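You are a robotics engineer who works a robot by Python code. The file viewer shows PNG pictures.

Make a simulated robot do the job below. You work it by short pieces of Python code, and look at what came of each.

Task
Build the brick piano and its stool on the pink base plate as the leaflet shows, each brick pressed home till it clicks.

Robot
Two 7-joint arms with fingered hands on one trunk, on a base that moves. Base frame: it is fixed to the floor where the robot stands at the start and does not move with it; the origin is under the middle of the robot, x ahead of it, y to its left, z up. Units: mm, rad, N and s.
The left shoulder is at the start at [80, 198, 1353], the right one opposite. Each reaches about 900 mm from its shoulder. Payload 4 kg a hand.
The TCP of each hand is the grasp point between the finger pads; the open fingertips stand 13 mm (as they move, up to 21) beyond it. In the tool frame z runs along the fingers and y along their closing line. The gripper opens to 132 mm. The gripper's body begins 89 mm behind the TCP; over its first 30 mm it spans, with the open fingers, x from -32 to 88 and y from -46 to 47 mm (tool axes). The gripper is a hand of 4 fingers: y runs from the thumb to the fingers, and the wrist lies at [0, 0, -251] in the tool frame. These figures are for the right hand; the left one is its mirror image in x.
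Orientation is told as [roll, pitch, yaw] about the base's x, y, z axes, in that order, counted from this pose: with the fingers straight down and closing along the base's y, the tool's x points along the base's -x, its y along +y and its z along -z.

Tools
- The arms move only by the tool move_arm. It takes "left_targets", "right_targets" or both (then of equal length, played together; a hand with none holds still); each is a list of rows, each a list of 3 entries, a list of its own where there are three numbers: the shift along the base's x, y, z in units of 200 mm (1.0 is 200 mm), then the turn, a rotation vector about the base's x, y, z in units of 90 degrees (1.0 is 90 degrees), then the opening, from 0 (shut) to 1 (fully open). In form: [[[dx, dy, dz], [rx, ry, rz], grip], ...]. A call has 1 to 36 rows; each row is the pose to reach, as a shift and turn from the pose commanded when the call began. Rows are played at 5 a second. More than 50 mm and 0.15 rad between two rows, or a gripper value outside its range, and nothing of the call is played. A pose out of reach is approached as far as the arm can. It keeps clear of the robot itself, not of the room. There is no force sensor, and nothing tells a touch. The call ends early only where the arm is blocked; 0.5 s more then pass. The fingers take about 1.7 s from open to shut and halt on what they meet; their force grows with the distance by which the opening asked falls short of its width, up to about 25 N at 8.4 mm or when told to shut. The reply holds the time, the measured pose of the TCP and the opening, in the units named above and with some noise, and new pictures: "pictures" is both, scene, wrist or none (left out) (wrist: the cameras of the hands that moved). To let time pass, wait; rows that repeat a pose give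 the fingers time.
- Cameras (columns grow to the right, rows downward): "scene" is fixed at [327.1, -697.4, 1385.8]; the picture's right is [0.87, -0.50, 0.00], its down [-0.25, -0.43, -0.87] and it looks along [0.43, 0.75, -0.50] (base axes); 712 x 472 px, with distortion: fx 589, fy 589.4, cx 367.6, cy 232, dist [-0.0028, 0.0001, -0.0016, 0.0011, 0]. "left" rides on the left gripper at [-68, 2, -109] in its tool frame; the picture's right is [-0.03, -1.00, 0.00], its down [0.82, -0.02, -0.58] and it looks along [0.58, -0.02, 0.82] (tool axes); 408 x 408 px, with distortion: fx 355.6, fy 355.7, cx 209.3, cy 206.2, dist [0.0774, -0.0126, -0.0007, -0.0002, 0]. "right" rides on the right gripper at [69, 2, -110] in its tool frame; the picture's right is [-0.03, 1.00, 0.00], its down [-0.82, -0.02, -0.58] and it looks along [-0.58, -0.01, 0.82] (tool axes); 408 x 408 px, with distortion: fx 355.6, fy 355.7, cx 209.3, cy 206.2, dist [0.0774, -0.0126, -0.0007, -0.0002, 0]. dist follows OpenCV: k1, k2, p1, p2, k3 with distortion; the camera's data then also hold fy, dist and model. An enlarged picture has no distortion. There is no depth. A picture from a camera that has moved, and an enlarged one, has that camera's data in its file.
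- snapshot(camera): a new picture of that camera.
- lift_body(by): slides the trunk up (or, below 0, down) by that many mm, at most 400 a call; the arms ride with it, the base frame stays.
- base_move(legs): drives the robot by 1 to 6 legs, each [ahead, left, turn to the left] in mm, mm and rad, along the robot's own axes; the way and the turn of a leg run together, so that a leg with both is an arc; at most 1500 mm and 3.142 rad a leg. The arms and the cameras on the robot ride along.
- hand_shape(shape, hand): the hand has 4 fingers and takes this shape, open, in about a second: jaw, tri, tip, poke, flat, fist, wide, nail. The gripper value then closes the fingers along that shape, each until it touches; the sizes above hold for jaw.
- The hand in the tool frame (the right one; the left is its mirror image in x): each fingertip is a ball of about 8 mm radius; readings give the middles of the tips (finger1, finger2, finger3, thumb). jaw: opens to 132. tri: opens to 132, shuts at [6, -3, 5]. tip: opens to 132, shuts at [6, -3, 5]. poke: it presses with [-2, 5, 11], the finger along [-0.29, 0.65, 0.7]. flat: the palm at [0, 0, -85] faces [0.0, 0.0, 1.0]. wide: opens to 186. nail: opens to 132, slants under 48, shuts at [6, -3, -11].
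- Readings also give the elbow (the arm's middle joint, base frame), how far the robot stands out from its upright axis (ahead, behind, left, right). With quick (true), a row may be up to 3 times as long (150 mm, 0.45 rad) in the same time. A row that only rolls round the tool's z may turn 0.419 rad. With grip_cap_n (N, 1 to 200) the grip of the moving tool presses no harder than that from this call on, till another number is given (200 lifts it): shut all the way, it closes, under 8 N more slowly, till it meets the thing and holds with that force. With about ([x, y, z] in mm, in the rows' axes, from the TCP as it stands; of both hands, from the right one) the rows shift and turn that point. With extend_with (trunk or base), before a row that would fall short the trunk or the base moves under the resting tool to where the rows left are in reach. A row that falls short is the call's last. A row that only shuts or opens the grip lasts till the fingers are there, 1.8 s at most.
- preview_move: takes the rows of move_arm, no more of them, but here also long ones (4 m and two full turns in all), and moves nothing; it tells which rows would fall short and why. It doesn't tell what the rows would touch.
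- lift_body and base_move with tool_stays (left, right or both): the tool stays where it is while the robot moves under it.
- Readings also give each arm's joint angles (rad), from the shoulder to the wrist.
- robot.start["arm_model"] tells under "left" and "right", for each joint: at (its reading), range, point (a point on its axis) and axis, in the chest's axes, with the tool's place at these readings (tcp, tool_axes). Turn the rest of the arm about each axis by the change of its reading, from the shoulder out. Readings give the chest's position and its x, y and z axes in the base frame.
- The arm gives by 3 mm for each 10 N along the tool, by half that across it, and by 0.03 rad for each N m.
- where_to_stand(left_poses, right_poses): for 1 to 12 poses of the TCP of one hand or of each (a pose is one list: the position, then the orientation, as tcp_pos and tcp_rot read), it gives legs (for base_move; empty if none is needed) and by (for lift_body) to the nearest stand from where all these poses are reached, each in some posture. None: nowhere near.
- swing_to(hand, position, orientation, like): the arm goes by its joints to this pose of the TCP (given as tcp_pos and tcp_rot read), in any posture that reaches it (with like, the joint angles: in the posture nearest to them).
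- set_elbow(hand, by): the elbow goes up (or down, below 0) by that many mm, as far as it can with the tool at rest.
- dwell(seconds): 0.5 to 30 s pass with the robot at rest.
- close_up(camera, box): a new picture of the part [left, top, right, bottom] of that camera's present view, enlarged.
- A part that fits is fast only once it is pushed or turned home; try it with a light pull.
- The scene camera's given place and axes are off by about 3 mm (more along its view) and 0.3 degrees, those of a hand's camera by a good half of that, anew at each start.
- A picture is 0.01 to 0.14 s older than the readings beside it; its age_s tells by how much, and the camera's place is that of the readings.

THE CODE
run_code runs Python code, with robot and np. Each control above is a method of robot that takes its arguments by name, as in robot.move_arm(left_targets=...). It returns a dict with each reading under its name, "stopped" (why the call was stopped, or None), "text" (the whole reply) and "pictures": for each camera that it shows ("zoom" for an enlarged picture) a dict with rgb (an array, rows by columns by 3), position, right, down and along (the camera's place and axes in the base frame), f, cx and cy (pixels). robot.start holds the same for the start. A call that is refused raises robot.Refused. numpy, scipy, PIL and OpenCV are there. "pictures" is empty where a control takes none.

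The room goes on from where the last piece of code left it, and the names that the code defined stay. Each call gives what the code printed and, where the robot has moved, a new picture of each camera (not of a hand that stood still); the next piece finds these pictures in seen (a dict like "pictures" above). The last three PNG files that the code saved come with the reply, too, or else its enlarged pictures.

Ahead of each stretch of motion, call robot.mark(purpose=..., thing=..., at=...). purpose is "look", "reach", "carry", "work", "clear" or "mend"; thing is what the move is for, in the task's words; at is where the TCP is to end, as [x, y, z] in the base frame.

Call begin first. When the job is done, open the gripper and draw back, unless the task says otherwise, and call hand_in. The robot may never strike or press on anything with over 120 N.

Request:
begin()

```text
The code runs in /workdir/runs/start0.
clock: 0.0
left_tcp_pos: [343.8, 492.7, 1017.7]
left_tcp_rot: [0.004, -0.002, 0.0]
left_width: 132.0
left_shape: jaw
left_fingertips: [[-18.3, 73.7, 4.9], [17.7, 74.5, 5.2], [17.6, -74.7, 4.5], [-17.8, -73.9, 4.9]]
left_joint angles: [0.801, -0.279, 1.408, 0.922, 1.84, 2.854, 2.616]
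left_elbow: [164.3, 284.4, 1151.3]
right_tcp_pos: [363.7, -125.8, 1015.7]
right_tcp_rot: [0.0, -0.001, 0.002]
right_width: 131.7
right_shape: jaw
right_fingertips: [[18.1, 73.7, 4.8], [-18.4, 73.8, 5.2], [-18.4, -74.1, 4.8], [17.9, -74.2, 4.8]]
right_joint angles: [-0.225, -0.822, 1.648, 1.22, 1.859, 2.854, 0.511]
right_elbow: [103.2, -192.1, 1149.9]
trunk travel left (down, up): [-762.0, 78.0]
robot x, y, heading: [-1.2, 0.3, -0.0]
stands out: [438.0, 279.0, 575.0, 289.0]
chest position: [-23.0, 1.3, 1355.7]
chest axes: [[0.9999, 0.0, 0.0166], [0.0, 1.0, -0.0008], [-0.0166, 0.0008, 0.9999]]
at 0 s; pictures: scene, right, left
```

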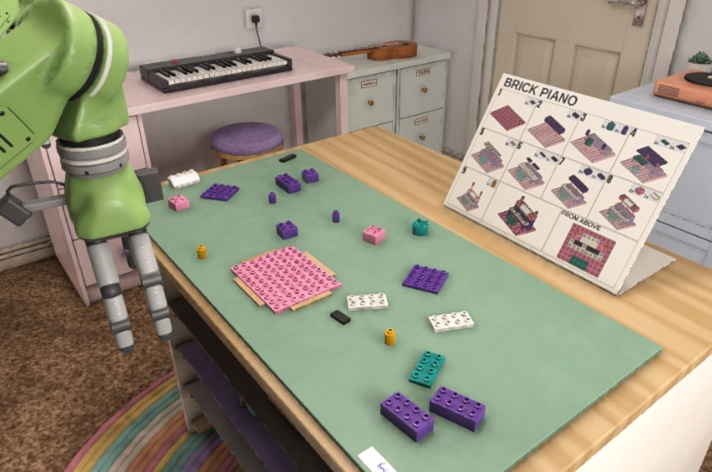

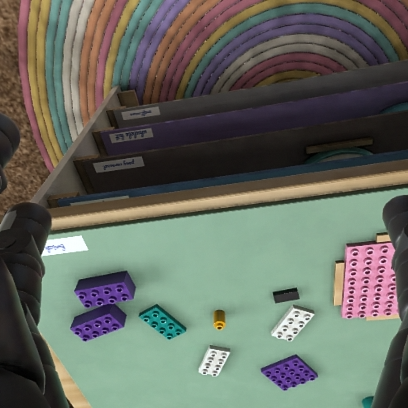

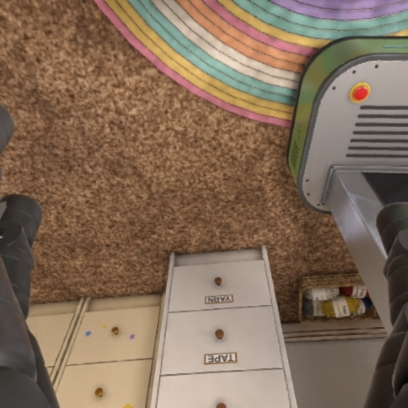

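```python
import numpy as np
from PIL import Image
print(robot.start.keys())
print({k:(v if k!='rgb' else v.shape) for k,v in robot.start['pictures']['scene'].items()})
r=robot.close_up(camera='scene',box=[440,65,712,300])
print(r['text'])
z=r['pictures']['zoom']
print({k:(v if k!='rgb' else v.shape) for k,v in z.items()})
Image.fromarray(z['rgb']).save('leaf.png')
```

```text
dict_keys(['stopped', 'text', 'clock', 'left_tcp_pos', 'left_tcp_rot', 'left_width', 'left_shape', 'left_fingertips', 'left_joint angles', 'left_elbow', 'right_tcp_pos', 'right_tcp_rot', 'right_width', 'right_shape', 'right_fingertips', 'right_joint angles', 'right_elbow', 'trunk travel left (down, up)', 'robot x, y, heading', 'stands out', 'chest position', 'chest axes', 'pictures', 'arm_model'])
{'position': array([ 327.1, -697.4, 1385.8]), 'right': array([ 0.8655, -0.5008,  0.    ]), 'down': array([-0.2491, -0.4304, -0.8676]), 'along': array([ 0.4345,  0.7509, -0.4973]), 'f': 589.0, 'cx': 367.6, 'cy': 232.0, 'fy': 589.4, 'dist': array([-0.0028,  0.0001, -0.0016,  0.0011,  0.    ]), 'model': 'radial', 'age_s': 0.066, 'rgb': (472, 712, 3)}
2.02 times; it has an f, cx and cy of its own
{'position': array([ 327.1, -697.4, 1385.8]), 'right': array([ 0.8655, -0.5008,  0.    ]), 'down': array([-0.2491, -0.4304, -0.8676]), 'along': array([ 0.4345,  0.7509, -0.4973]), 'f': 1190.3, 'cx': -37.9, 'cy': 336.6, 'age_s': 0.066, 'rgb': (475, 712, 3)}
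at 0 s; pictures: leaf.png
```

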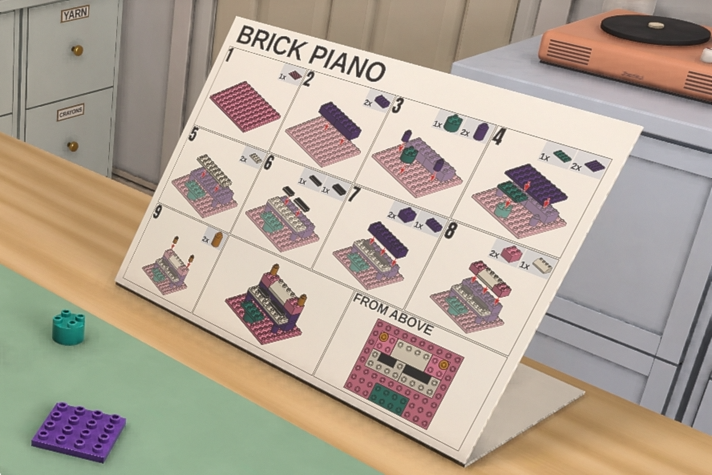

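```python
def zoom(cam,box,name):
    r=robot.close_up(camera=cam,box=[int(b) for b in box])
    z=r['pictures']['zoom']
    Image.fromarray(z['rgb']).save(name)
    print(name,r['text'],z['rgb'].shape)
    return z
def l2s(x,y): # leaf zoom -> scene pixel
    return ((x+37.9)/1190.3*589+367.6,(y-336.6)/1190.3*589+232)
print(l2s(210,50),l2s(380,170))
z1=zoom('scene',[478,82,568,156],'a.png')
z2=zoom('scene',[560,105,660,190],'b.png')
z3=zoom('scene',[460,120,550,200],'c.png')
```

```text
(490.2691590355373, 90.18079475762411) (574.3908090397379, 149.5607829958834)
a.png 6.43 times; it has an f, cx and cy of its own (475, 712, 3)
b.png 5.59 times; it has an f, cx and cy of its own (475, 712, 3)
c.png 5.94 times; it has an f, cx and cy of its own (475, 712, 3)
at 0 s; pictures: a.png, b.png, c.png
```

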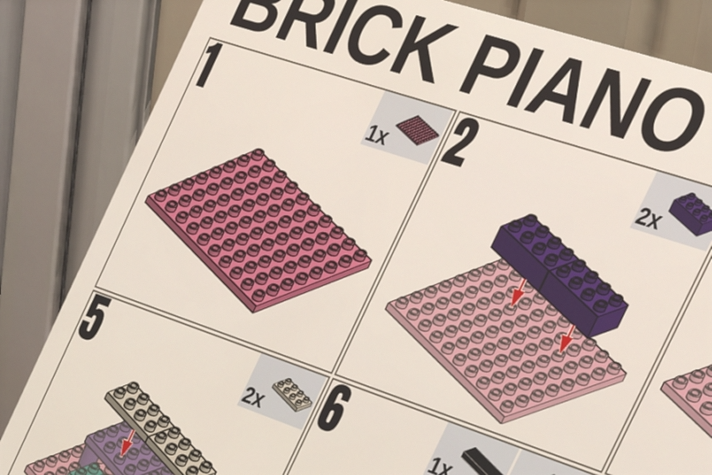

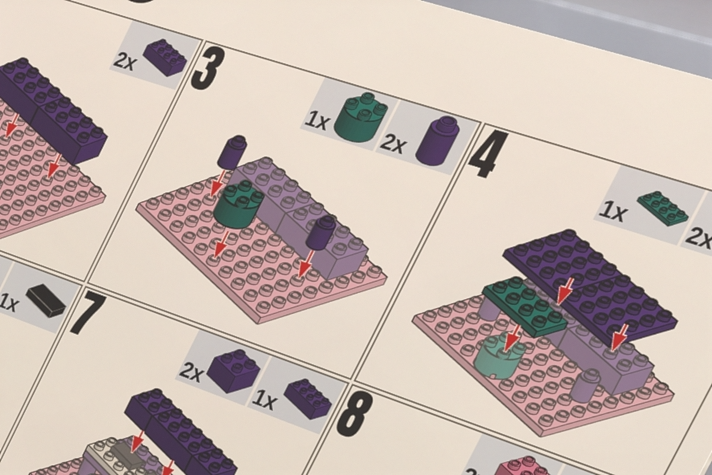

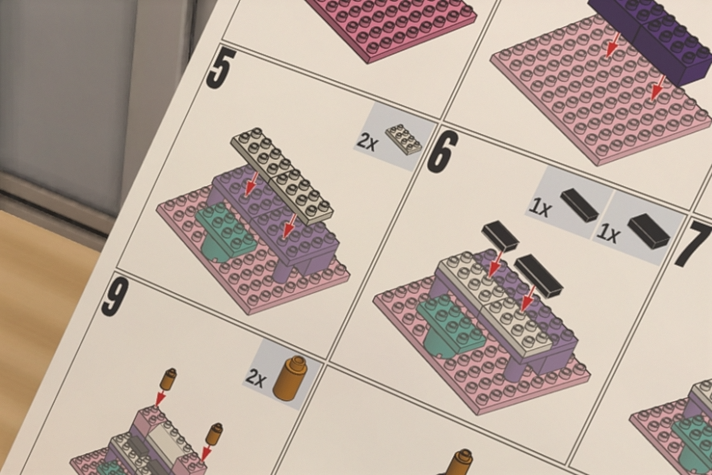

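```python
import cv2
def mosaic(cam,box,S=6.0,f0=589.0,cx0=367.6,cy0=232.0,tw=116,th=77):
    # returns undistorted mosaic with intrinsic dict
    x0,y0,x1,y1=box
    W=int((x1-x0)*S);H=int((y1-y0)*S)
    F=f0*S;CX=(cx0-x0)*S;CY=(cy0-y0)*S
    acc=np.zeros((H,W,3),np.float32);wt=np.zeros((H,W),np.float32)
    nx=int(np.ceil((x1-x0-tw)/(tw-8)))+1;ny=int(np.ceil((y1-y0-th)/(th-8)))+1
    for xx in np.linspace(x0,max(x0,x1-tw),max(nx,1)):
        for yy in np.linspace(y0,max(y0,y1-th),max(ny,1)):
            z=robot.close_up(camera=cam,box=[int(xx),int(yy),int(xx)+tw,int(yy)+th])['pictures']['zoom']
            s=F/z['f']
            M=np.array([[s,0,CX-s*z['cx']],[0,s,CY-s*z['cy']]])
            im=cv2.warpAffine(z['rgb'].astype(np.float32),M,(W,H),flags=cv2.INTER_CUBIC)
            m=np.zeros(z['rgb'].shape[:2],np.float32);m[3:-3,3:-3]=1
            m=cv2.warpAffine(m,M,(W,H))
            acc+=im*m[...,None];wt+=m
    out=dict(z);out['rgb']=np.clip(acc/np.maximum(wt,1e-6)[...,None],0,255).astype(np.uint8)
    out['f']=F;out['cx']=CX;out['cy']=CY
    return out
LM=mosaic('scene',[436,66,712,300])
print(LM['rgb'].shape)
def l2m(x,y):
    return ((x+37.9)/1190.3*LM['f']+LM['cx'],(y-336.6)/1190.3*LM['f']+LM['cy'])
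src=np.float32([l2m(236,15),l2m(642,127),l2m(464,466),l2m(115,283)])
dst=np.float32([[0,0],[2400,0],[2400,1800],[0,1800]])
Hm=cv2.getPerspectiveTransform(src,dst)
LR=cv2.warpPerspective(LM['rgb'],Hm,(2400,1800),flags=cv2.INTER_CUBIC)
Image.fromarray(LR).resize((1400,1050),Image.LANCZOS).save('leafr.png')
```

```text
(1404, 1656, 3)
at 0 s; pictures: leafr.png
```

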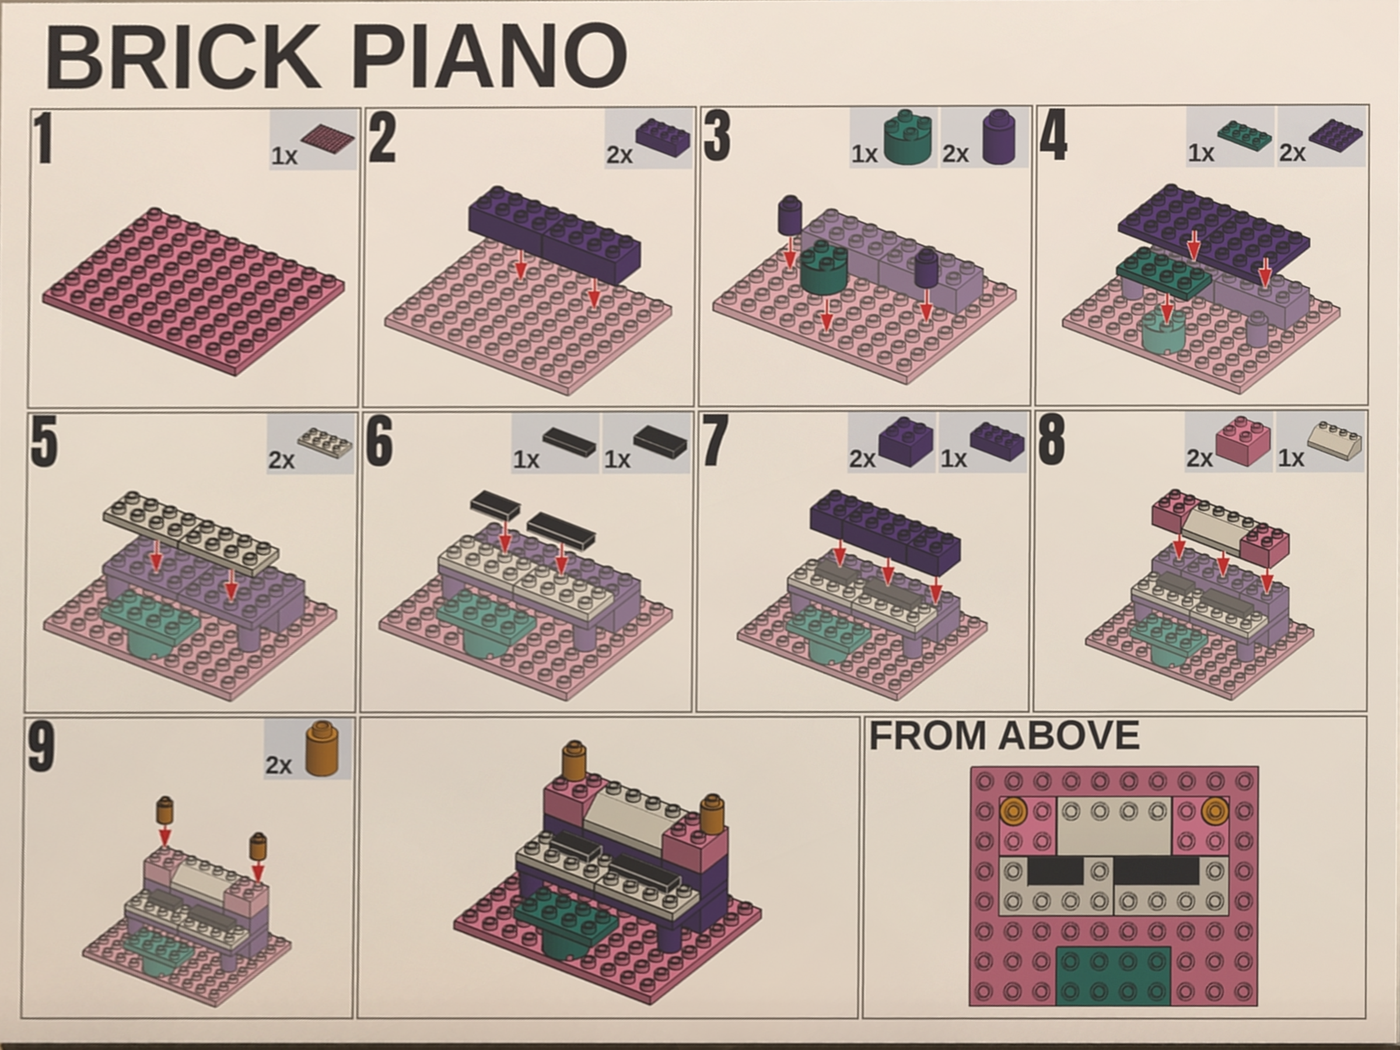

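```python
k=2400/1400
def crop(b,name,s=2.0):
    b=[int(v*k) for v in b]
    im=Image.fromarray(LR[b[1]:b[3],b[0]:b[2]]);im=im.resize((int(im.width*s),int(im.height*s)),Image.LANCZOS);im.save(name)
crop([700,100,1370,410],'a.png',1.4)
crop([430,720,1280,1020],'b.png',1.2)
crop([25,410,700,712],'c.png',1.4)
```

```text
at 0 s; pictures: a.png, b.png, c.png
```

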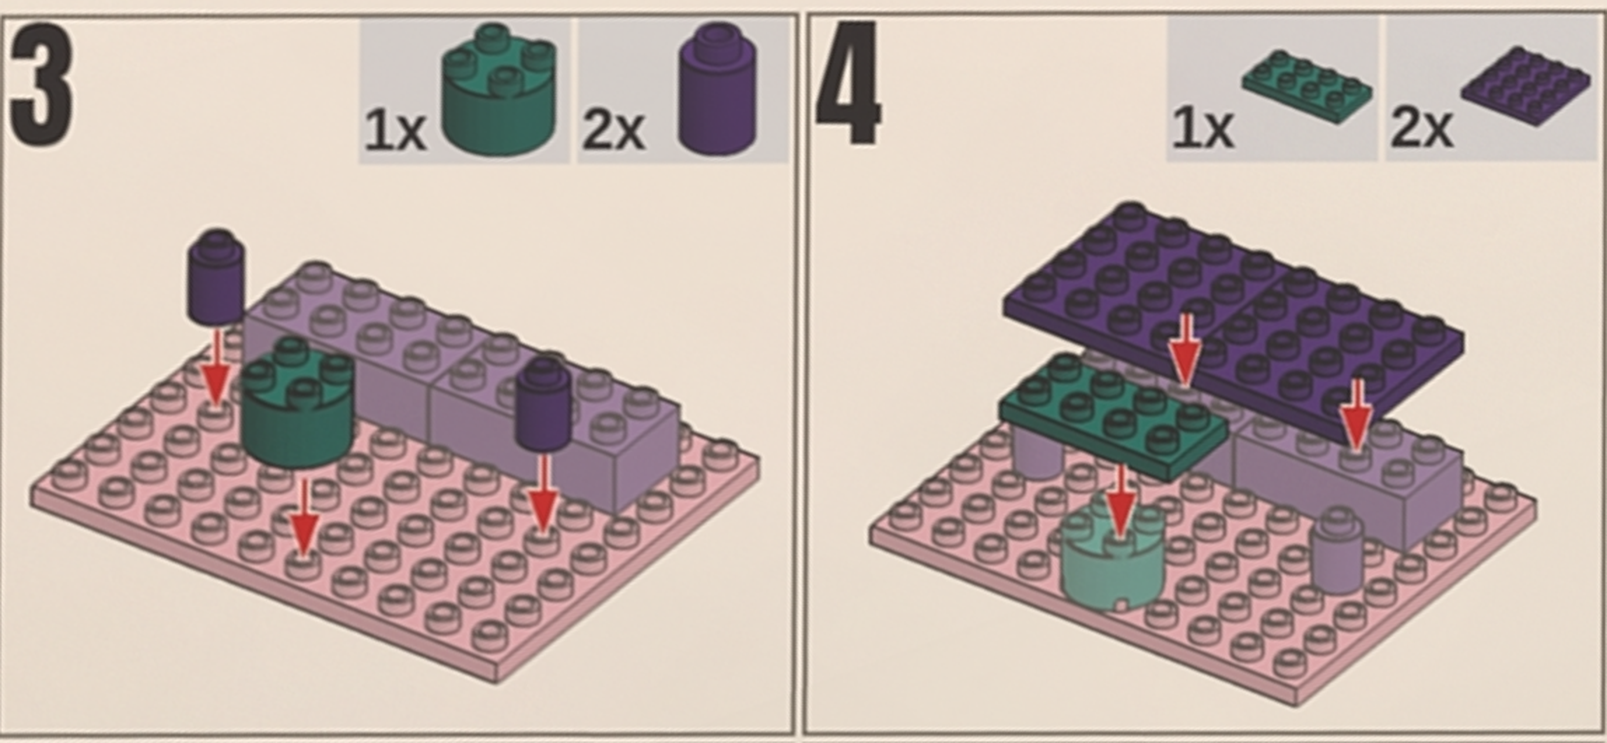

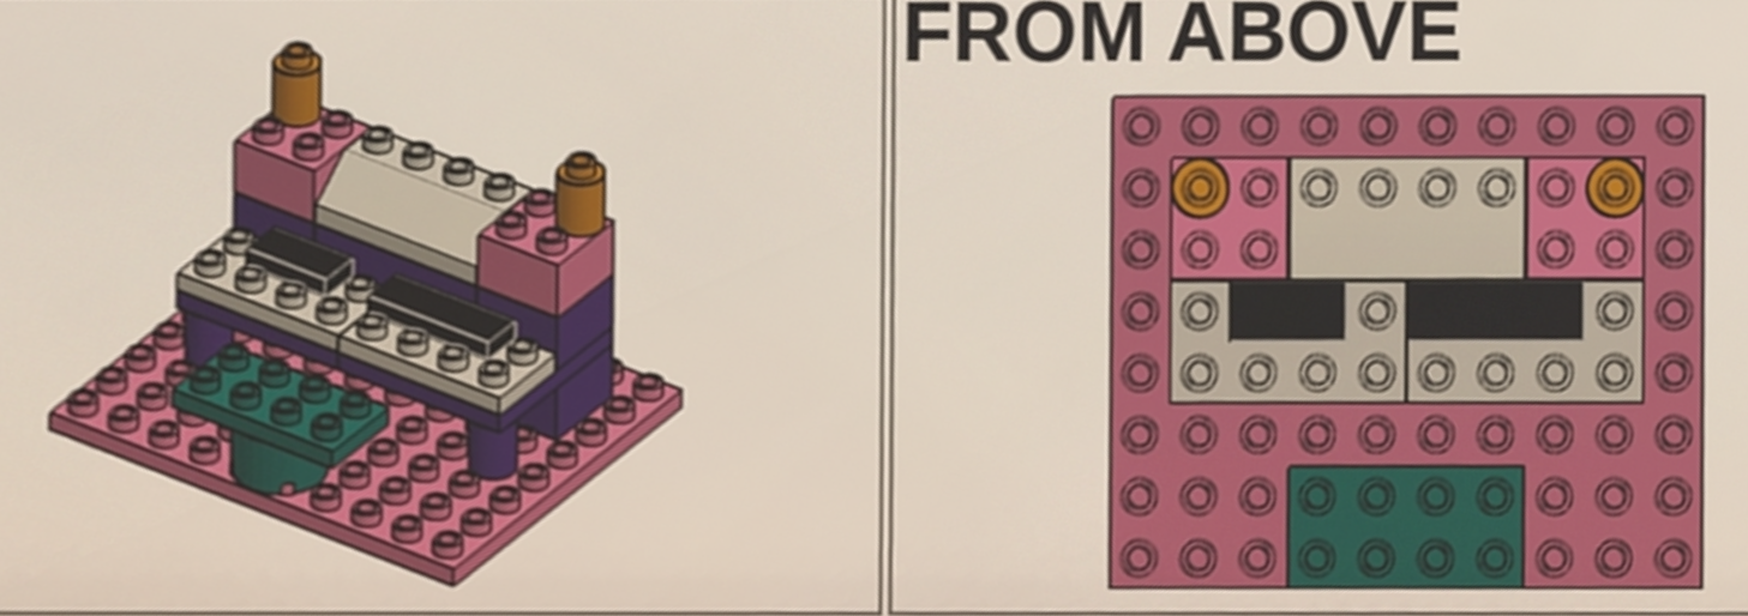

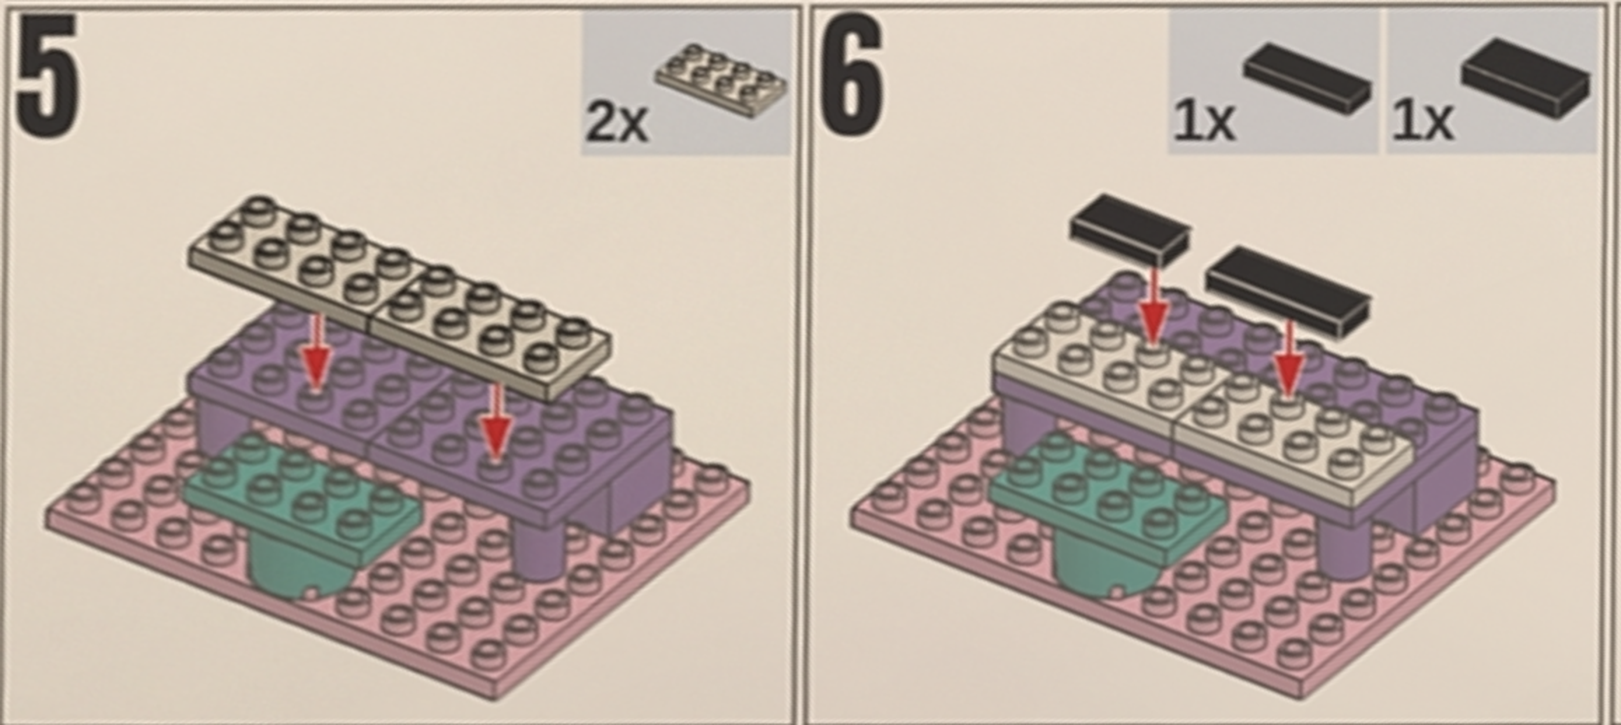

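```python
TM=mosaic('scene',[140,135,520,465])
print(TM['rgb'].shape)
Image.fromarray(TM['rgb'][:1000,:1400]).save('a.png')
Image.fromarray(TM['rgb'][400:1300,450:1950]).save('b.png')
Image.fromarray(TM['rgb'][880:,1050:]).save('c.png')
```

```text
(1980, 2280, 3)
at 0 s; pictures: a.png, b.png, c.png
```

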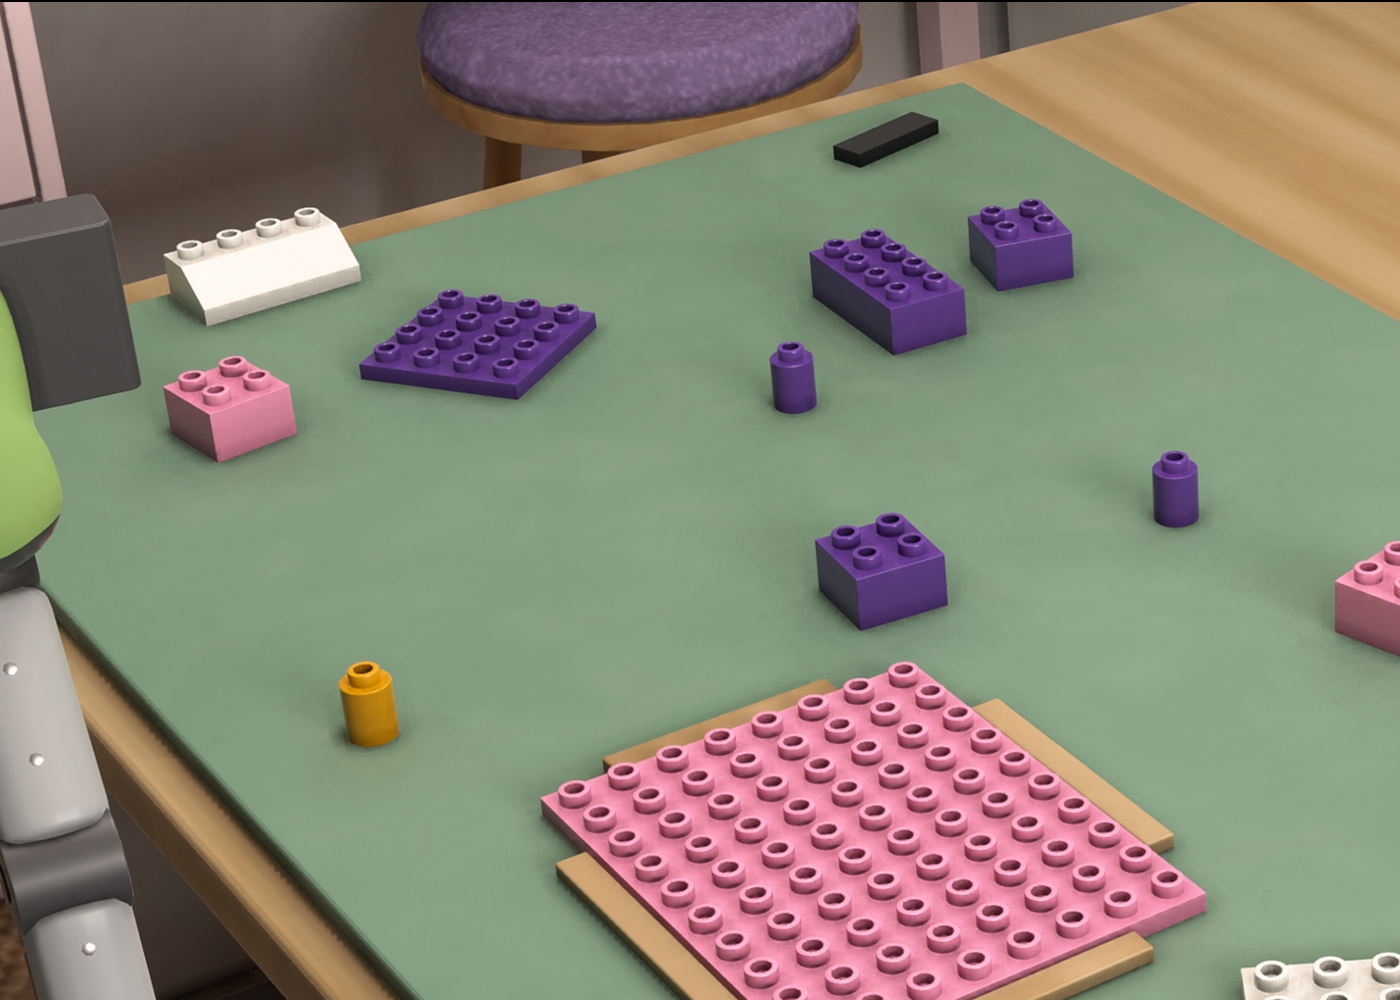

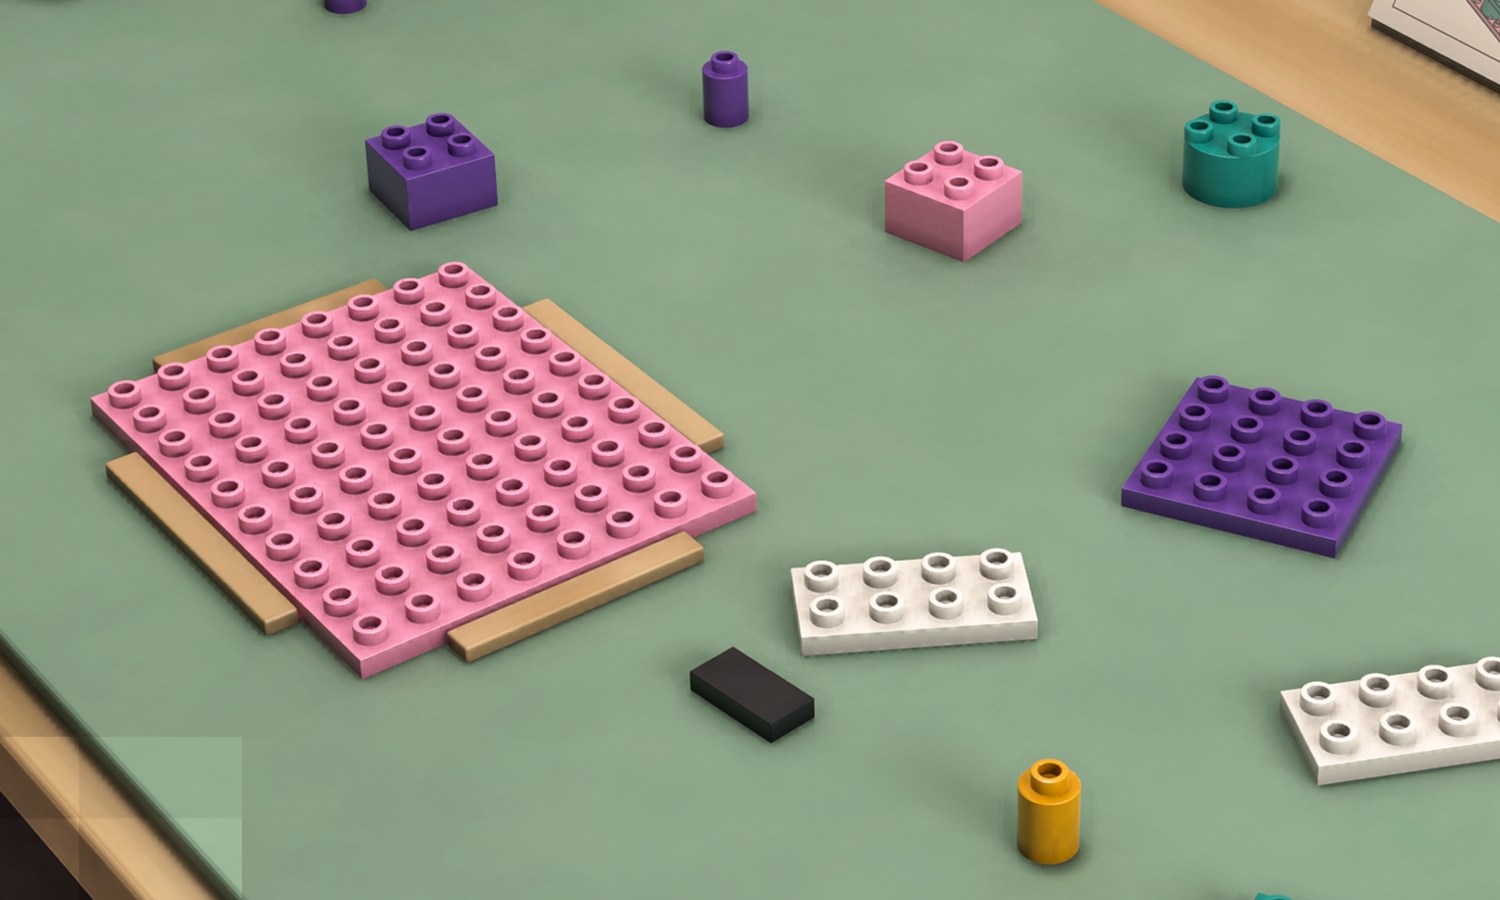

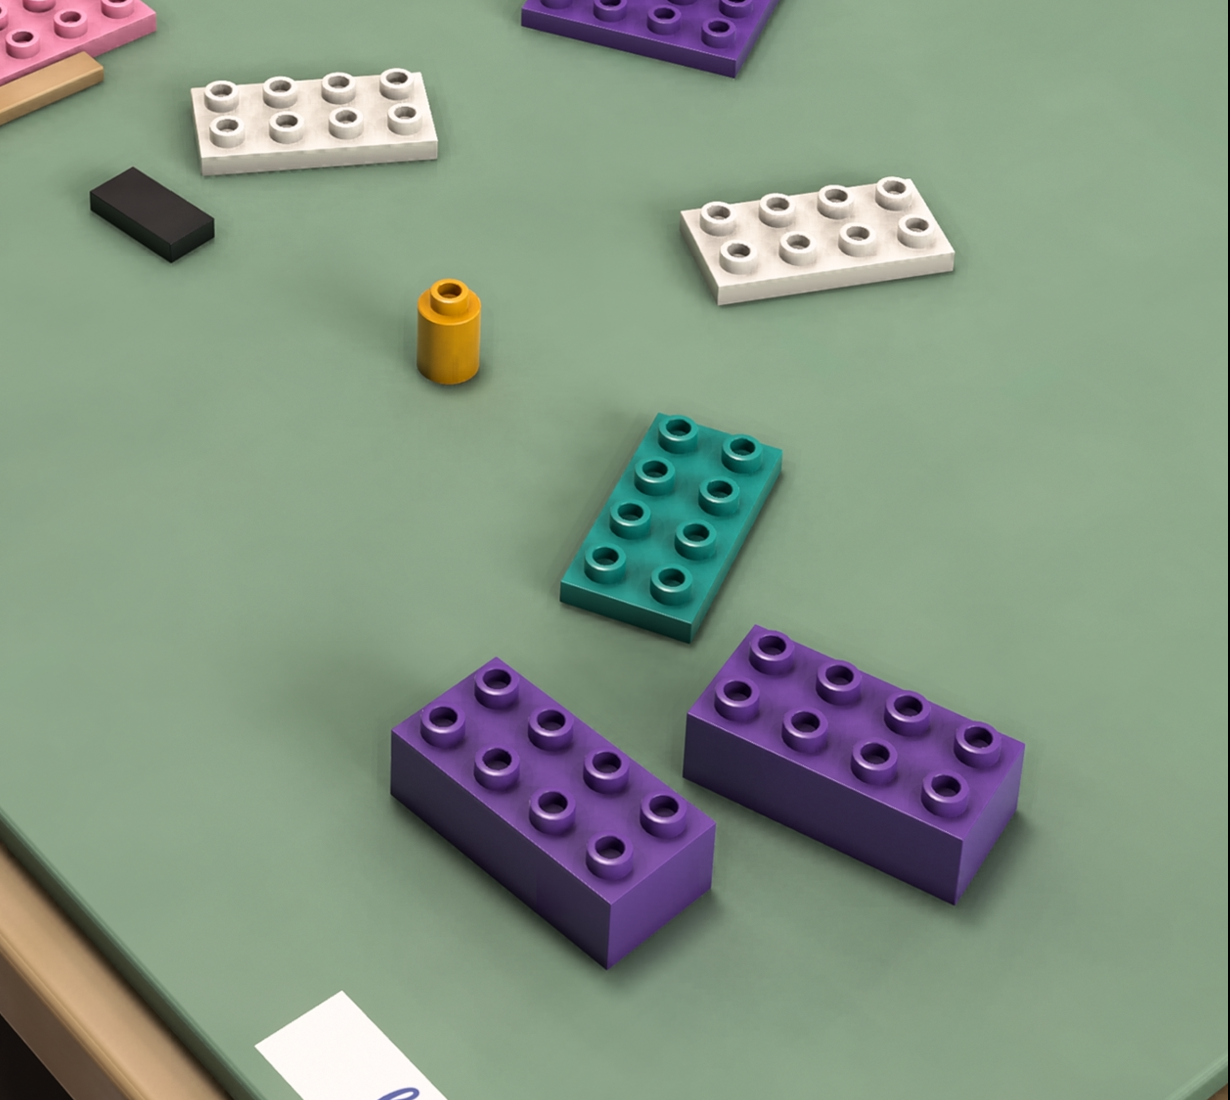

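```python
print({k:(v if k!='rgb' else v.shape) for k,v in robot.start['pictures']['right'].items()})
zr1=zoom('right',[260,215,408,363],'a.png')
zr2=zoom('right',[55,250,255,400],'b.png')
print({k:(v if k!='rgb' else v.shape) for k,v in zr1.items()})
import json
print(robot.start['arm_model'])
print([m for m in dir(robot) if not m.startswith('_')])
```

```text
{'position': array([ 297.2, -124.3, 1124.5]), 'right': array([2.440e-02, 9.997e-01, 5.000e-04]), 'down': array([ 0.8141, -0.0202,  0.5804]), 'along': array([ 0.5803, -0.0138, -0.8143]), 'f': 355.6, 'cx': 209.3, 'cy': 206.2, 'fy': 355.7, 'dist': array([ 0.0774, -0.0126, -0.0007, -0.0002,  0.    ]), 'model': 'radial', 'age_s': 0.047, 'rgb': (408, 408, 3)}
a.png 2.80 times; it has an f, cx and cy of its own (408, 408, 3)
b.png 2.06 times; it has an f, cx and cy of its own (408, 408, 3)
{'position': array([ 297.2, -124.3, 1124.5]), 'right': array([2.440e-02, 9.997e-01, 5.000e-04]), 'down': array([ 0.8141, -0.0202,  0.5804]), 'along': array([ 0.5803, -0.0138, -0.8143]), 'f': 995.0, 'cx': -138.1, 'cy': -24.4, 'age_s': 0.047, 'rgb': (408, 408, 3)}
{'left': {'at': [0.80041, -0.2796, 1.40831, 0.92084, 1.83888, 2.85396, 2.61642], 'range': [[-1.8675, 1.8675], [-1.15192, 2.16421], [-0.45379, 1.65806], [0.03491, 2.56563], [-2.86234, 2.86234], [-2.86234, 2.86234], [-3.00197, 3.00197]], 'point': [[104.1, 196.4, 96.3], [102.4, 196.4, -3.7], [67.5, 163.3, -164.6], [183.2, 283.3, -205.7], [255.3, 357.4, -193.9], [385.2, 489.5, -100.4], [382.9, 489.7, -170.3]], 'axis': [[0.0166, -0.0008, 0.9999], [0.7176, -0.6964, -0.0125], [0.7176, -0.6964, -0.0125], [0.7176, -0.6964, -0.0125], [-0.6257, -0.6367, -0.4507], [-0.733, -0.4353, 0.5227], [0.0319, -0.0025, 0.9995]], 'slides': [False, False, False, False, False, False, False], 'tcp': [377.2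, 490.2, -351.6], 'tool_axes': [[-0.9995, 0.0002, 0.0319], [0.0003, 1.0, 0.0025], [-0.0319, 0.0025, -0.9995]]}, 'right': {'at': [-0.22585, -0.82153, 1.64707, 1.21911, 1.85808, 2.85326, 0.51086], 'range': [[-1.8675, 1.8675], [-1.15192, 2.16421], [-0.45379, 1.65806], [0.03491, 2.56563], [-2.86234, 2.86234], [-2.86234, 2.86234], [-3.00197, 3.00197]], 'point': [[104.1, -198.7, 96.0], [102.4, -198.6, -4.0], [-19.3, -226.1, -116.4], [123.3, -192.9, -206.2], [224.2, -169.8, -195.4], [405.7, -128.5, -103.7], [403.5, -128.4, -173.7]], 'axis': [[-0.0166, 0.0008, -0.9999], [0.2238, -0.9746, -0.0045], [0.2238, -0.9746, -0.0045], [0.2238, -0.9746, -0.0045], [0.8747, 0.1989, 0.4419], [0.7395, 0.4241, -0.5228], [-0.0313, 0.0018, -0.9995]], 'slides': [False, False, False, False, False, False, False], 'tcp': [397.8, -128.0, -354.9], 'tool_axes': [[-0.9995, 0.0003, 0.0313], [0.0004, 1.0, 0.0018], [-0.0313, 0.0018, -0.9995]]}}
['Refused', 'start']
at 0 s; pictures: a.png, b.png
```

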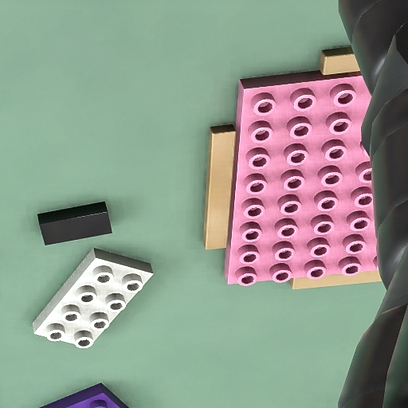

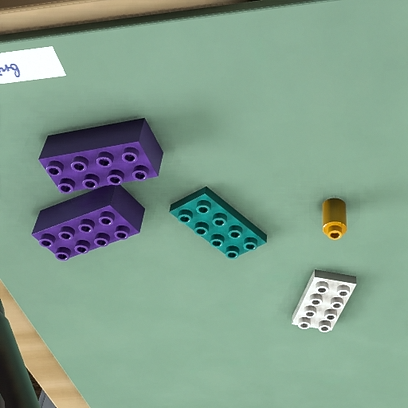

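```python
def ray(c,u,v):
    d=np.array(c['along'])+np.array(c['right'])*(u-c['cx'])/c['f']+np.array(c['down'])*(v-c['cy'])/c['f']
    return np.array(c['position'],float),d/np.linalg.norm(d)
def tri(*obs):
    A=np.zeros((3,3));b=np.zeros(3)
    rs=[ray(*o) for o in obs]
    for p,d in rs:
        M=np.eye(3)-np.outer(d,d);A+=M;b+=M@p
    X=np.linalg.solve(A,b)
    return X,[float(np.linalg.norm((np.eye(3)-np.outer(d,d))@(X-p))) for p,d in rs]
def onz(c,u,v,z):
    p,d=ray(c,u,v);return p+d*(z-p[2])/d[2]
def proj(c,X):
    X=np.asarray(X,float)-np.array(c['position']);zz=X@np.array(c['along'])
    return np.stack([c['cx']+c['f']*(X@np.array(c['right']))/zz,c['cy']+c['f']*(X@np.array(c['down']))/zz],-1)
np.set_printoptions(precision=2,suppress=True,linewidth=150)
print(tri((TM,450+370,400+625),(zr1,263,105)))
print(tri((TM,450+717,400+480),(zr1,248,276)))
print(tri((TM,450+361,400+661),(zr1,243,89)))
print(tri((TM,450+756,400+494),(zr1,226,284)))
print(tri((TM,1050+450,880+291),(zr2,335,234)))
print(tri((TM,1050+609,880+852),(zr2,54,170)))
print(tri((TM,1050+442,880+718),(zr2,129,157)))
```

```text
(array([583.44,  34.49, 816.31]), [3.3108218861433256, 3.310821886143411])
(array([695.26,  50.23, 815.81]), [3.7937629864055196, 3.793762986405438])
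(array([577.28,  26.04, 812.61]), [3.6055022072262464, 3.6055022072260687])
(array([703.26,  41.61, 813.79]), [4.1317499621226474, 4.131749962122508])
(array([ 699.52, -121.74,  829.95]), [3.488738063331912, 3.4887380633317906])
(array([ 634.16, -288.5 ,  829.58]), [3.4798180424436063, 3.4798180424436485])
(array([ 623.31, -241.52,  830.44]), [3.2179446895030264, 3.217944689503128])
at 0 s; pictures: none, as the robot has not moved
```

```python
src=r'''
import numpy as np, cv2
from scipy.spatial.transform import Rotation as Rot
from scipy.optimize import least_squares
from scipy.ndimage import map_coordinates
from PIL import Image
G=dict(P=16.0,gap=0.2,sr=4.8,sh=4.0,hr=3.0,H=19.2,h=6.4,lip=3.4)
def Rz(a): c,s=np.cos(a),np.sin(a); return np.array([[c,-s,0],[s,c,0],[0,0,1.]])
def T(R=np.eye(3),p=(0,0,0)):
    M=np.eye(4);M[:3,:3]=R;M[:3,3]=p;return M
def app(M,X): return np.asarray(X)@M[:3,:3].T+M[:3,3]
inv=np.linalg.inv
def dT(x): return T(Rot.from_rotvec(x[3:6]).as_matrix(),x[:3])
def Txyz(x,y,z,a): return T(Rz(a),(x,y,z))
def yaw_of(M): return float(np.arctan2(M[1,0],M[0,0]))
def camT(c):
    R=np.stack([c['right'],c['down'],c['along']],1).astype(float)
    u,s,vt=np.linalg.svd(R);return T(u@vt,c['position'])
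def pj(c,Xc): return np.stack([c['cx']+c['f']*Xc[...,0]/Xc[...,2],c['cy']+c['f']*Xc[...,1]/Xc[...,2]],-1)
# kind: (type,nx,ny) ; object frame: bottom centre, nx studs along x, ny along y
def height(k,g=G): return g['h'] if k[0] in('plate','tile','base') else g['H']
def studs(k,g=G):
    t,nx,ny=k;P=g['P']
    if t=='tile': return np.zeros((0,2))
    s=np.array([[(i-(nx-1)/2)*P,(j-(ny-1)/2)*P] for i in range(nx) for j in range(ny)])
    if t=='slope': s=s[s[:,0]>0]
    return s
def prims(k,g=G):
    t,nx,ny=k;a=nx*g['P']/2-g['gap'];b=ny*g['P']/2-g['gap'];H=height(k,g)
    cyl=[(x,y,g['sr'],H,H+g['sh']) for x,y in studs(k,g)];cv=[]
    if t=='round': cyl.append((0,0,a,0,H))
    else:
        pl=[(1,0,0,a),(-1,0,0,a),(0,1,0,b),(0,-1,0,b),(0,0,1,H),(0,0,-1,0)]
        if t=='slope':
            n=np.array([-(H-g['lip']),0,a]);n=n/np.linalg.norm(n);pl.append((n[0],0,n[2],n[2]*H))
        cv.append(np.array(pl,float))
    return cv,np.array(cyl,float).reshape(-1,5)
def blocked(k,O,D,g=G):
    # O: points (N,3) in the object frame, D: vector to the camera; True where hidden
    cv,cyl=prims(k,g);out=np.zeros(len(O),bool);L=np.linalg.norm(D,axis=1);D=D/L[:,None];e=0.06
    for pl in cv:
        den=D@pl[:,:3].T;num=(pl[:,3]-e)-O@pl[:,:3].T
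        with np.errstate(all='ignore'): t=num/den
        t0=np.where(den<0,t,-1e9).max(1);t1=np.where(den>0,t,1e9).min(1)
        out|=(t1>np.maximum(t0,0.0))
    if len(cyl):
        ox=O[:,None,0]-cyl[None,:,0];oy=O[:,None,1]-cyl[None,:,1]
        A=(D[:,0]**2+D[:,1]**2)[:,None]+1e-12;B=ox*D[:,0:1]+oy*D[:,1:2];C=ox*ox+oy*oy-(cyl[None,:,2]-e)**2
        ds=B*B-A*C;sq=np.sqrt(np.maximum(ds,0));ta=(-B-sq)/A;tb=(-B+sq)/A
        dz=np.where(np.abs(D[:,2:3])<1e-9,1e-9,D[:,2:3]);z0=(cyl[None,:,3]+e-O[:,2:3])/dz;z1=(cyl[None,:,4]-e-O[:,2:3])/dz
        t0=np.maximum(np.maximum(ta,np.minimum(z0,z1)),0);t1=np.minimum(tb,np.maximum(z0,z1))
        out|=((ds>0)&(t1>t0)).any(1)
    return out
def edges(k,C,g=G,step=1.5,bottom=True):
    # C camera centre in the object frame. returns points, tangents, class (0 box top,1 box side,2 bottom,3 stud rim,4 hole,5 stud side,6 stud foot)
    t,nx,ny=k;a=nx*g['P']/2-g['gap'];b=ny*g['P']/2-g['gap'];H=height(k,g)
    P=[];Tn=[];K=[]
    def line(p,q,c,n):
        p=np.array(p,float);q=np.array(q,float);s=(np.arange(n)+0.5)/n
        P.append(p+s[:,None]*(q-p));Tn.append(np.tile((q-p)/np.linalg.norm(q-p),(n,1)));K.append(np.full(n,c))
    def circ(x,y,r,z,c,n):
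        th=np.arange(n)*2*np.pi/n
        P.append(np.stack([x+r*np.cos(th),y+r*np.sin(th),np.full(n,z)],1));Tn.append(np.stack([-np.sin(th),np.cos(th),0*th],1));K.append(np.full(n,c))
    def sil(x,y,r,z0,z1,c,n):
        d=np.array([C[0]-x,C[1]-y]);L=max(np.linalg.norm(d),r+1e-3);ph=np.arctan2(d[1],d[0]);al=np.arccos(r/L)
        for s in(-1,1):
            px,py=x+r*np.cos(ph+s*al),y+r*np.sin(ph+s*al);line((px,py,z0),(px,py,z1),c,n)
    nX=int(nx*16/step);nY=int(ny*16/step);nH=max(2,int((6.4 if t in('plate','tile','base') else 19.2)/step))
    if t=='round':
        circ(0,0,a,H,0,int(nX*3.1));sil(0,0,a,0,H,1,nH)
        if bottom: circ(0,0,a,0,2,int(nX*3.1))
    elif t=='slope':
        l=g['lip']
        for s in(-1,1):
            line((0,s*b,H),(a,s*b,H),0,nX//2);line((0,s*b,H),(-a,s*b,l),0,nX//2+3);line((a,s*b,0),(a,s*b,H),1,nH);line((-a,s*b,0),(-a,s*b,l),1,2)
            if bottom: line((-a,s*b,0),(a,s*b,0),2,nX);line((s*a,-b,0),(s*a,b,0),2,nY)
        line((a,-b,H),(a,b,H),0,nY);line((0,-b,H),(0,b,H),0,nY);line((-a,-b,l),(-a,b,l),0,nY)
    else:
        for s in(-1,1):
            line((-a,s*b,H),(a,s*b,H),0,nX);line((s*a,-b,H),(s*a,b,H),0,nY)
            if bottom: line((-a,s*b,0),(a,s*b,0),2,nX);line((s*a,-b,0),(s*a,b,0),2,nY)
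            for u in(-1,1): line((s*a,u*b,0),(s*a,u*b,H),1,nH)
    for x,y in studs(k,g):
        circ(x,y,g['sr'],H+g['sh'],3,16);circ(x,y,g['hr'],H+g['sh'],4,12);sil(x,y,g['sr'],H+0.5,H+g['sh']-0.5,5,2);circ(x,y,g['sr'],H,6,16)
    return np.concatenate(P),np.concatenate(Tn),np.concatenate(K)
def prep(c,sig=1.0):
    key='_p%.1f'%sig
    if key not in c:
        im=np.sqrt(c['rgb'].astype(np.float32)+8)*16
        c[key]=cv2.GaussianBlur(im,(0,0),sig)
    return c[key]
def visible(c,Tc,k,M,others=(),g=G,bottom=True,balls=()):
    Cw=Tc[:3,3];C=app(inv(M),Cw)
    P,Tn,K=edges(k,C,g,bottom=bottom)
    W=app(M,P);Xc=app(inv(Tc),W);uv=pj(c,Xc);h,w=c['rgb'].shape[:2]
    ok=(Xc[:,2]>10)&(uv[:,0]>4)&(uv[:,0]<w-5)&(uv[:,1]>4)&(uv[:,1]<h-5)
    i=np.where(ok)[0]
    if len(i): ok[i]&=~blocked(k,P[i],C-P[i],g)
    for k2,M2 in others:
        i=np.where(ok)[0]
        if not len(i): break
        Mi=inv(M2);O=app(Mi,W[i]);ok[i]&=~blocked(k2,O,app(Mi,Cw)-O,g)
    if 'mask' in c:
        i=np.where(ok)[0];ok[i]&=c['mask'][uv[i,1].round().astype(int),uv[i,0].round().astype(int)]
    return P,Tn,K,ok
def search(c,uv,n,R,sig=1.0,thr=2.0):
    im=prep(c,sig);s=np.arange(-R-1,R+1.01,0.5);tn=np.stack([n[:,1],-n[:,0]],1)
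    pr=0
    for o in(-1,0,1):
        q=uv[:,None,:]+s[None,:,None]*n[:,None,:]+o*tn[:,None,:]
        pr=pr+np.stack([map_coordinates(im[...,ch],[q[...,1],q[...,0]],order=1,mode='nearest') for ch in range(3)],-1)/3
    gr=np.linalg.norm(pr[:,2:]-pr[:,:-2],axis=-1);s=s[1:-1]
    pk=(gr[:,1:-1]>=gr[:,:-2])&(gr[:,1:-1]>gr[:,2:])
    sc=np.where(pk,np.minimum(gr[:,1:-1],40)**0.7*np.exp(-0.5*(s[1:-1]/(0.7*R))**2),0)
    j=sc.argmax(1)+1;i=np.arange(len(uv));a,b,d=gr[i,j-1],gr[i,j],gr[i,j+1]
    off=s[j]+0.5*np.clip(0.5*(a-d)/np.where(np.abs(a-2*b+d)<1e-6,-1e-6,a-2*b+d),-1,1)
    good=(sc.max(1)>0)&(b>thr)
    return off,good,b
def match(c,Tc,k,M,Rmm,others=(),g=G,bottom=True,use=None):
    P,Tn,K,ok=visible(c,Tc,k,M,others,g,bottom)
    if use is not None: ok&=np.isin(K,use)
    idx=np.where(ok)[0]
    if len(idx)<3: return None
    A=inv(Tc)@M;Xc=app(A,P[idx]);uv=pj(c,Xc);t=pj(c,app(A,P[idx]+0.01*Tn[idx]))-uv
    L=np.linalg.norm(t,axis=1);t/=L[:,None]+1e-12;n=np.stack([-t[:,1],t[:,0]],1)
    ppm=c['f']/np.median(Xc[:,2]);R=max(1.5,np.ceil(Rmm*ppm*2)/2)
    off,good,st=search(c,uv,n,R,sig=1.0 if R<6 else 1.6)
    good&=(L/0.01/ppm>0.15)
    return dict(c=c,idx=idx[good],P=P[idx][good],q=(uv+off[:,None]*n)[good],n=n[good],w=np.minimum(st[good]/8,1)**0.5,ppm=ppm,K=K[idx][good],nvis=len(idx))
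def resid(m,A,P=None):
    return ((pj(m['c'],app(A,m['P'] if P is None else P))-m['q'])*m['n']).sum(1)/m['ppm']
def draw(c,Tc,objs,name=None,box=None,s=1,g=G,pad=None):
    im=c['rgb']
    pts=[]
    for i,(k,M) in enumerate(objs):
        P,Tn,K,ok=visible({**c,'mask':np.ones(im.shape[:2],bool)},Tc,k,M,[o for j,o in enumerate(objs) if j!=i and np.linalg.norm(o[1][:3,3]-M[:3,3])<150],g)
        pts.append(pj(c,app(inv(Tc)@M,P[ok])))
    pts=np.concatenate(pts)
    if pad is not None and len(pts): box=[max(0,int(pts[:,0].min()-pad)),max(0,int(pts[:,1].min()-pad)),int(pts[:,0].max()+pad),int(pts[:,1].max()+pad)]
    if box is None: box=[0,0,im.shape[1],im.shape[0]]
    im=cv2.resize(np.ascontiguousarray(im[box[1]:box[3],box[0]:box[2]]),None,fx=s,fy=s,interpolation=cv2.INTER_CUBIC)
    for u,v in pts: cv2.circle(im,(int(((u-box[0]+0.5)*s-0.5)*16),int(((v-box[1]+0.5)*s-0.5)*16)),14,(0,255,60),-1,cv2.LINE_AA,4)
    if name: Image.fromarray(im).save(name)
    return im
def fit(views,k,M,dof=(0,1,5),sched=(3,2,1.2,0.8,0.6,0.5),others=(),g=G,bottom=True,use=None,prior=None,fs=0.15):
    # views: [(c,Tc)], fits pose of one object (perturbation in its own frame)
    dof=list(dof);M0=M.copy();x=np.zeros(len(dof))
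    def pose(x):
        y=np.zeros(6);y[dof]=x;y[3:]/=30;return M0@dT(y)
    for R in sched:
        M=pose(x);ms=[(match(c,Tc,k,M,R,others,g,bottom,use),inv(Tc)) for c,Tc in views];ms=[m for m in ms if m[0] is not None and len(m[0]['w'])]
        if not ms: return M,dict(n=0,inl=0,rms=9)
        def f(x):
            M=pose(x);r=[resid(m,Ti@M)*m['w'] for m,Ti in ms]
            r.append(x*(0.01 if prior is None else np.array(prior)));return np.concatenate(r)
        x=least_squares(f,x,loss='cauchy',f_scale=max(fs,R*0.25),x_scale=1.0,diff_step=None).x
    M=pose(x);r=np.concatenate([resid(m,Ti@M) for m,Ti in ms]);nv=sum(m['nvis'] for m,_ in ms)
    return M,dict(n=nv,inl=round(float((np.abs(r)<0.25).sum()/nv),2),rms=round(float(np.median(np.abs(r))),3))
'''
open('bk.py','w').write(src);exec(src)
Ts=camT(TM)
BASE=('base',8,10)
zt=806
a=onz(TM,450+370,400+625,zt+10.4);b=onz(TM,450+717,400+480,zt+10.4);c_=onz(TM,450+124,400+390,zt+10.4);d=onz(TM,450+453,400+269,zt+10.4)
print(a,b,c_,d,np.linalg.norm(a-b),np.linalg.norm(a-c_))
cen=(a+b+c_+d)/4;ya=np.arctan2(*(b-a)[[1,0]])
Mb=Txyz(cen[0],cen[1],zt,ya)
Mb,info=fit([(TM,Ts)],BASE,Mb,dof=(0,1,2,3,4,5),sched=(1.5,1,0.8,0.6));print(Mb,info)
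draw(TM,Ts,[(BASE,Mb)],'a.png',pad=20,s=2);
```

```text
[580.44  30.03 816.4 ] [691.28  43.97 816.4 ] [561.74 172.48 816.4 ] [673.  187.3 816.4] 111.70838191549974 143.67100189019888
[[  0.99  -0.13   0.   626.67]
 [  0.13   0.99   0.   108.75]
 [ -0.    -0.     1.   806.4 ]
 [  0.     0.     0.     1.  ]] {'n': 3793, 'inl': 0.83, 'rms': 0.115}
at 0 s; pictures: a.png
```

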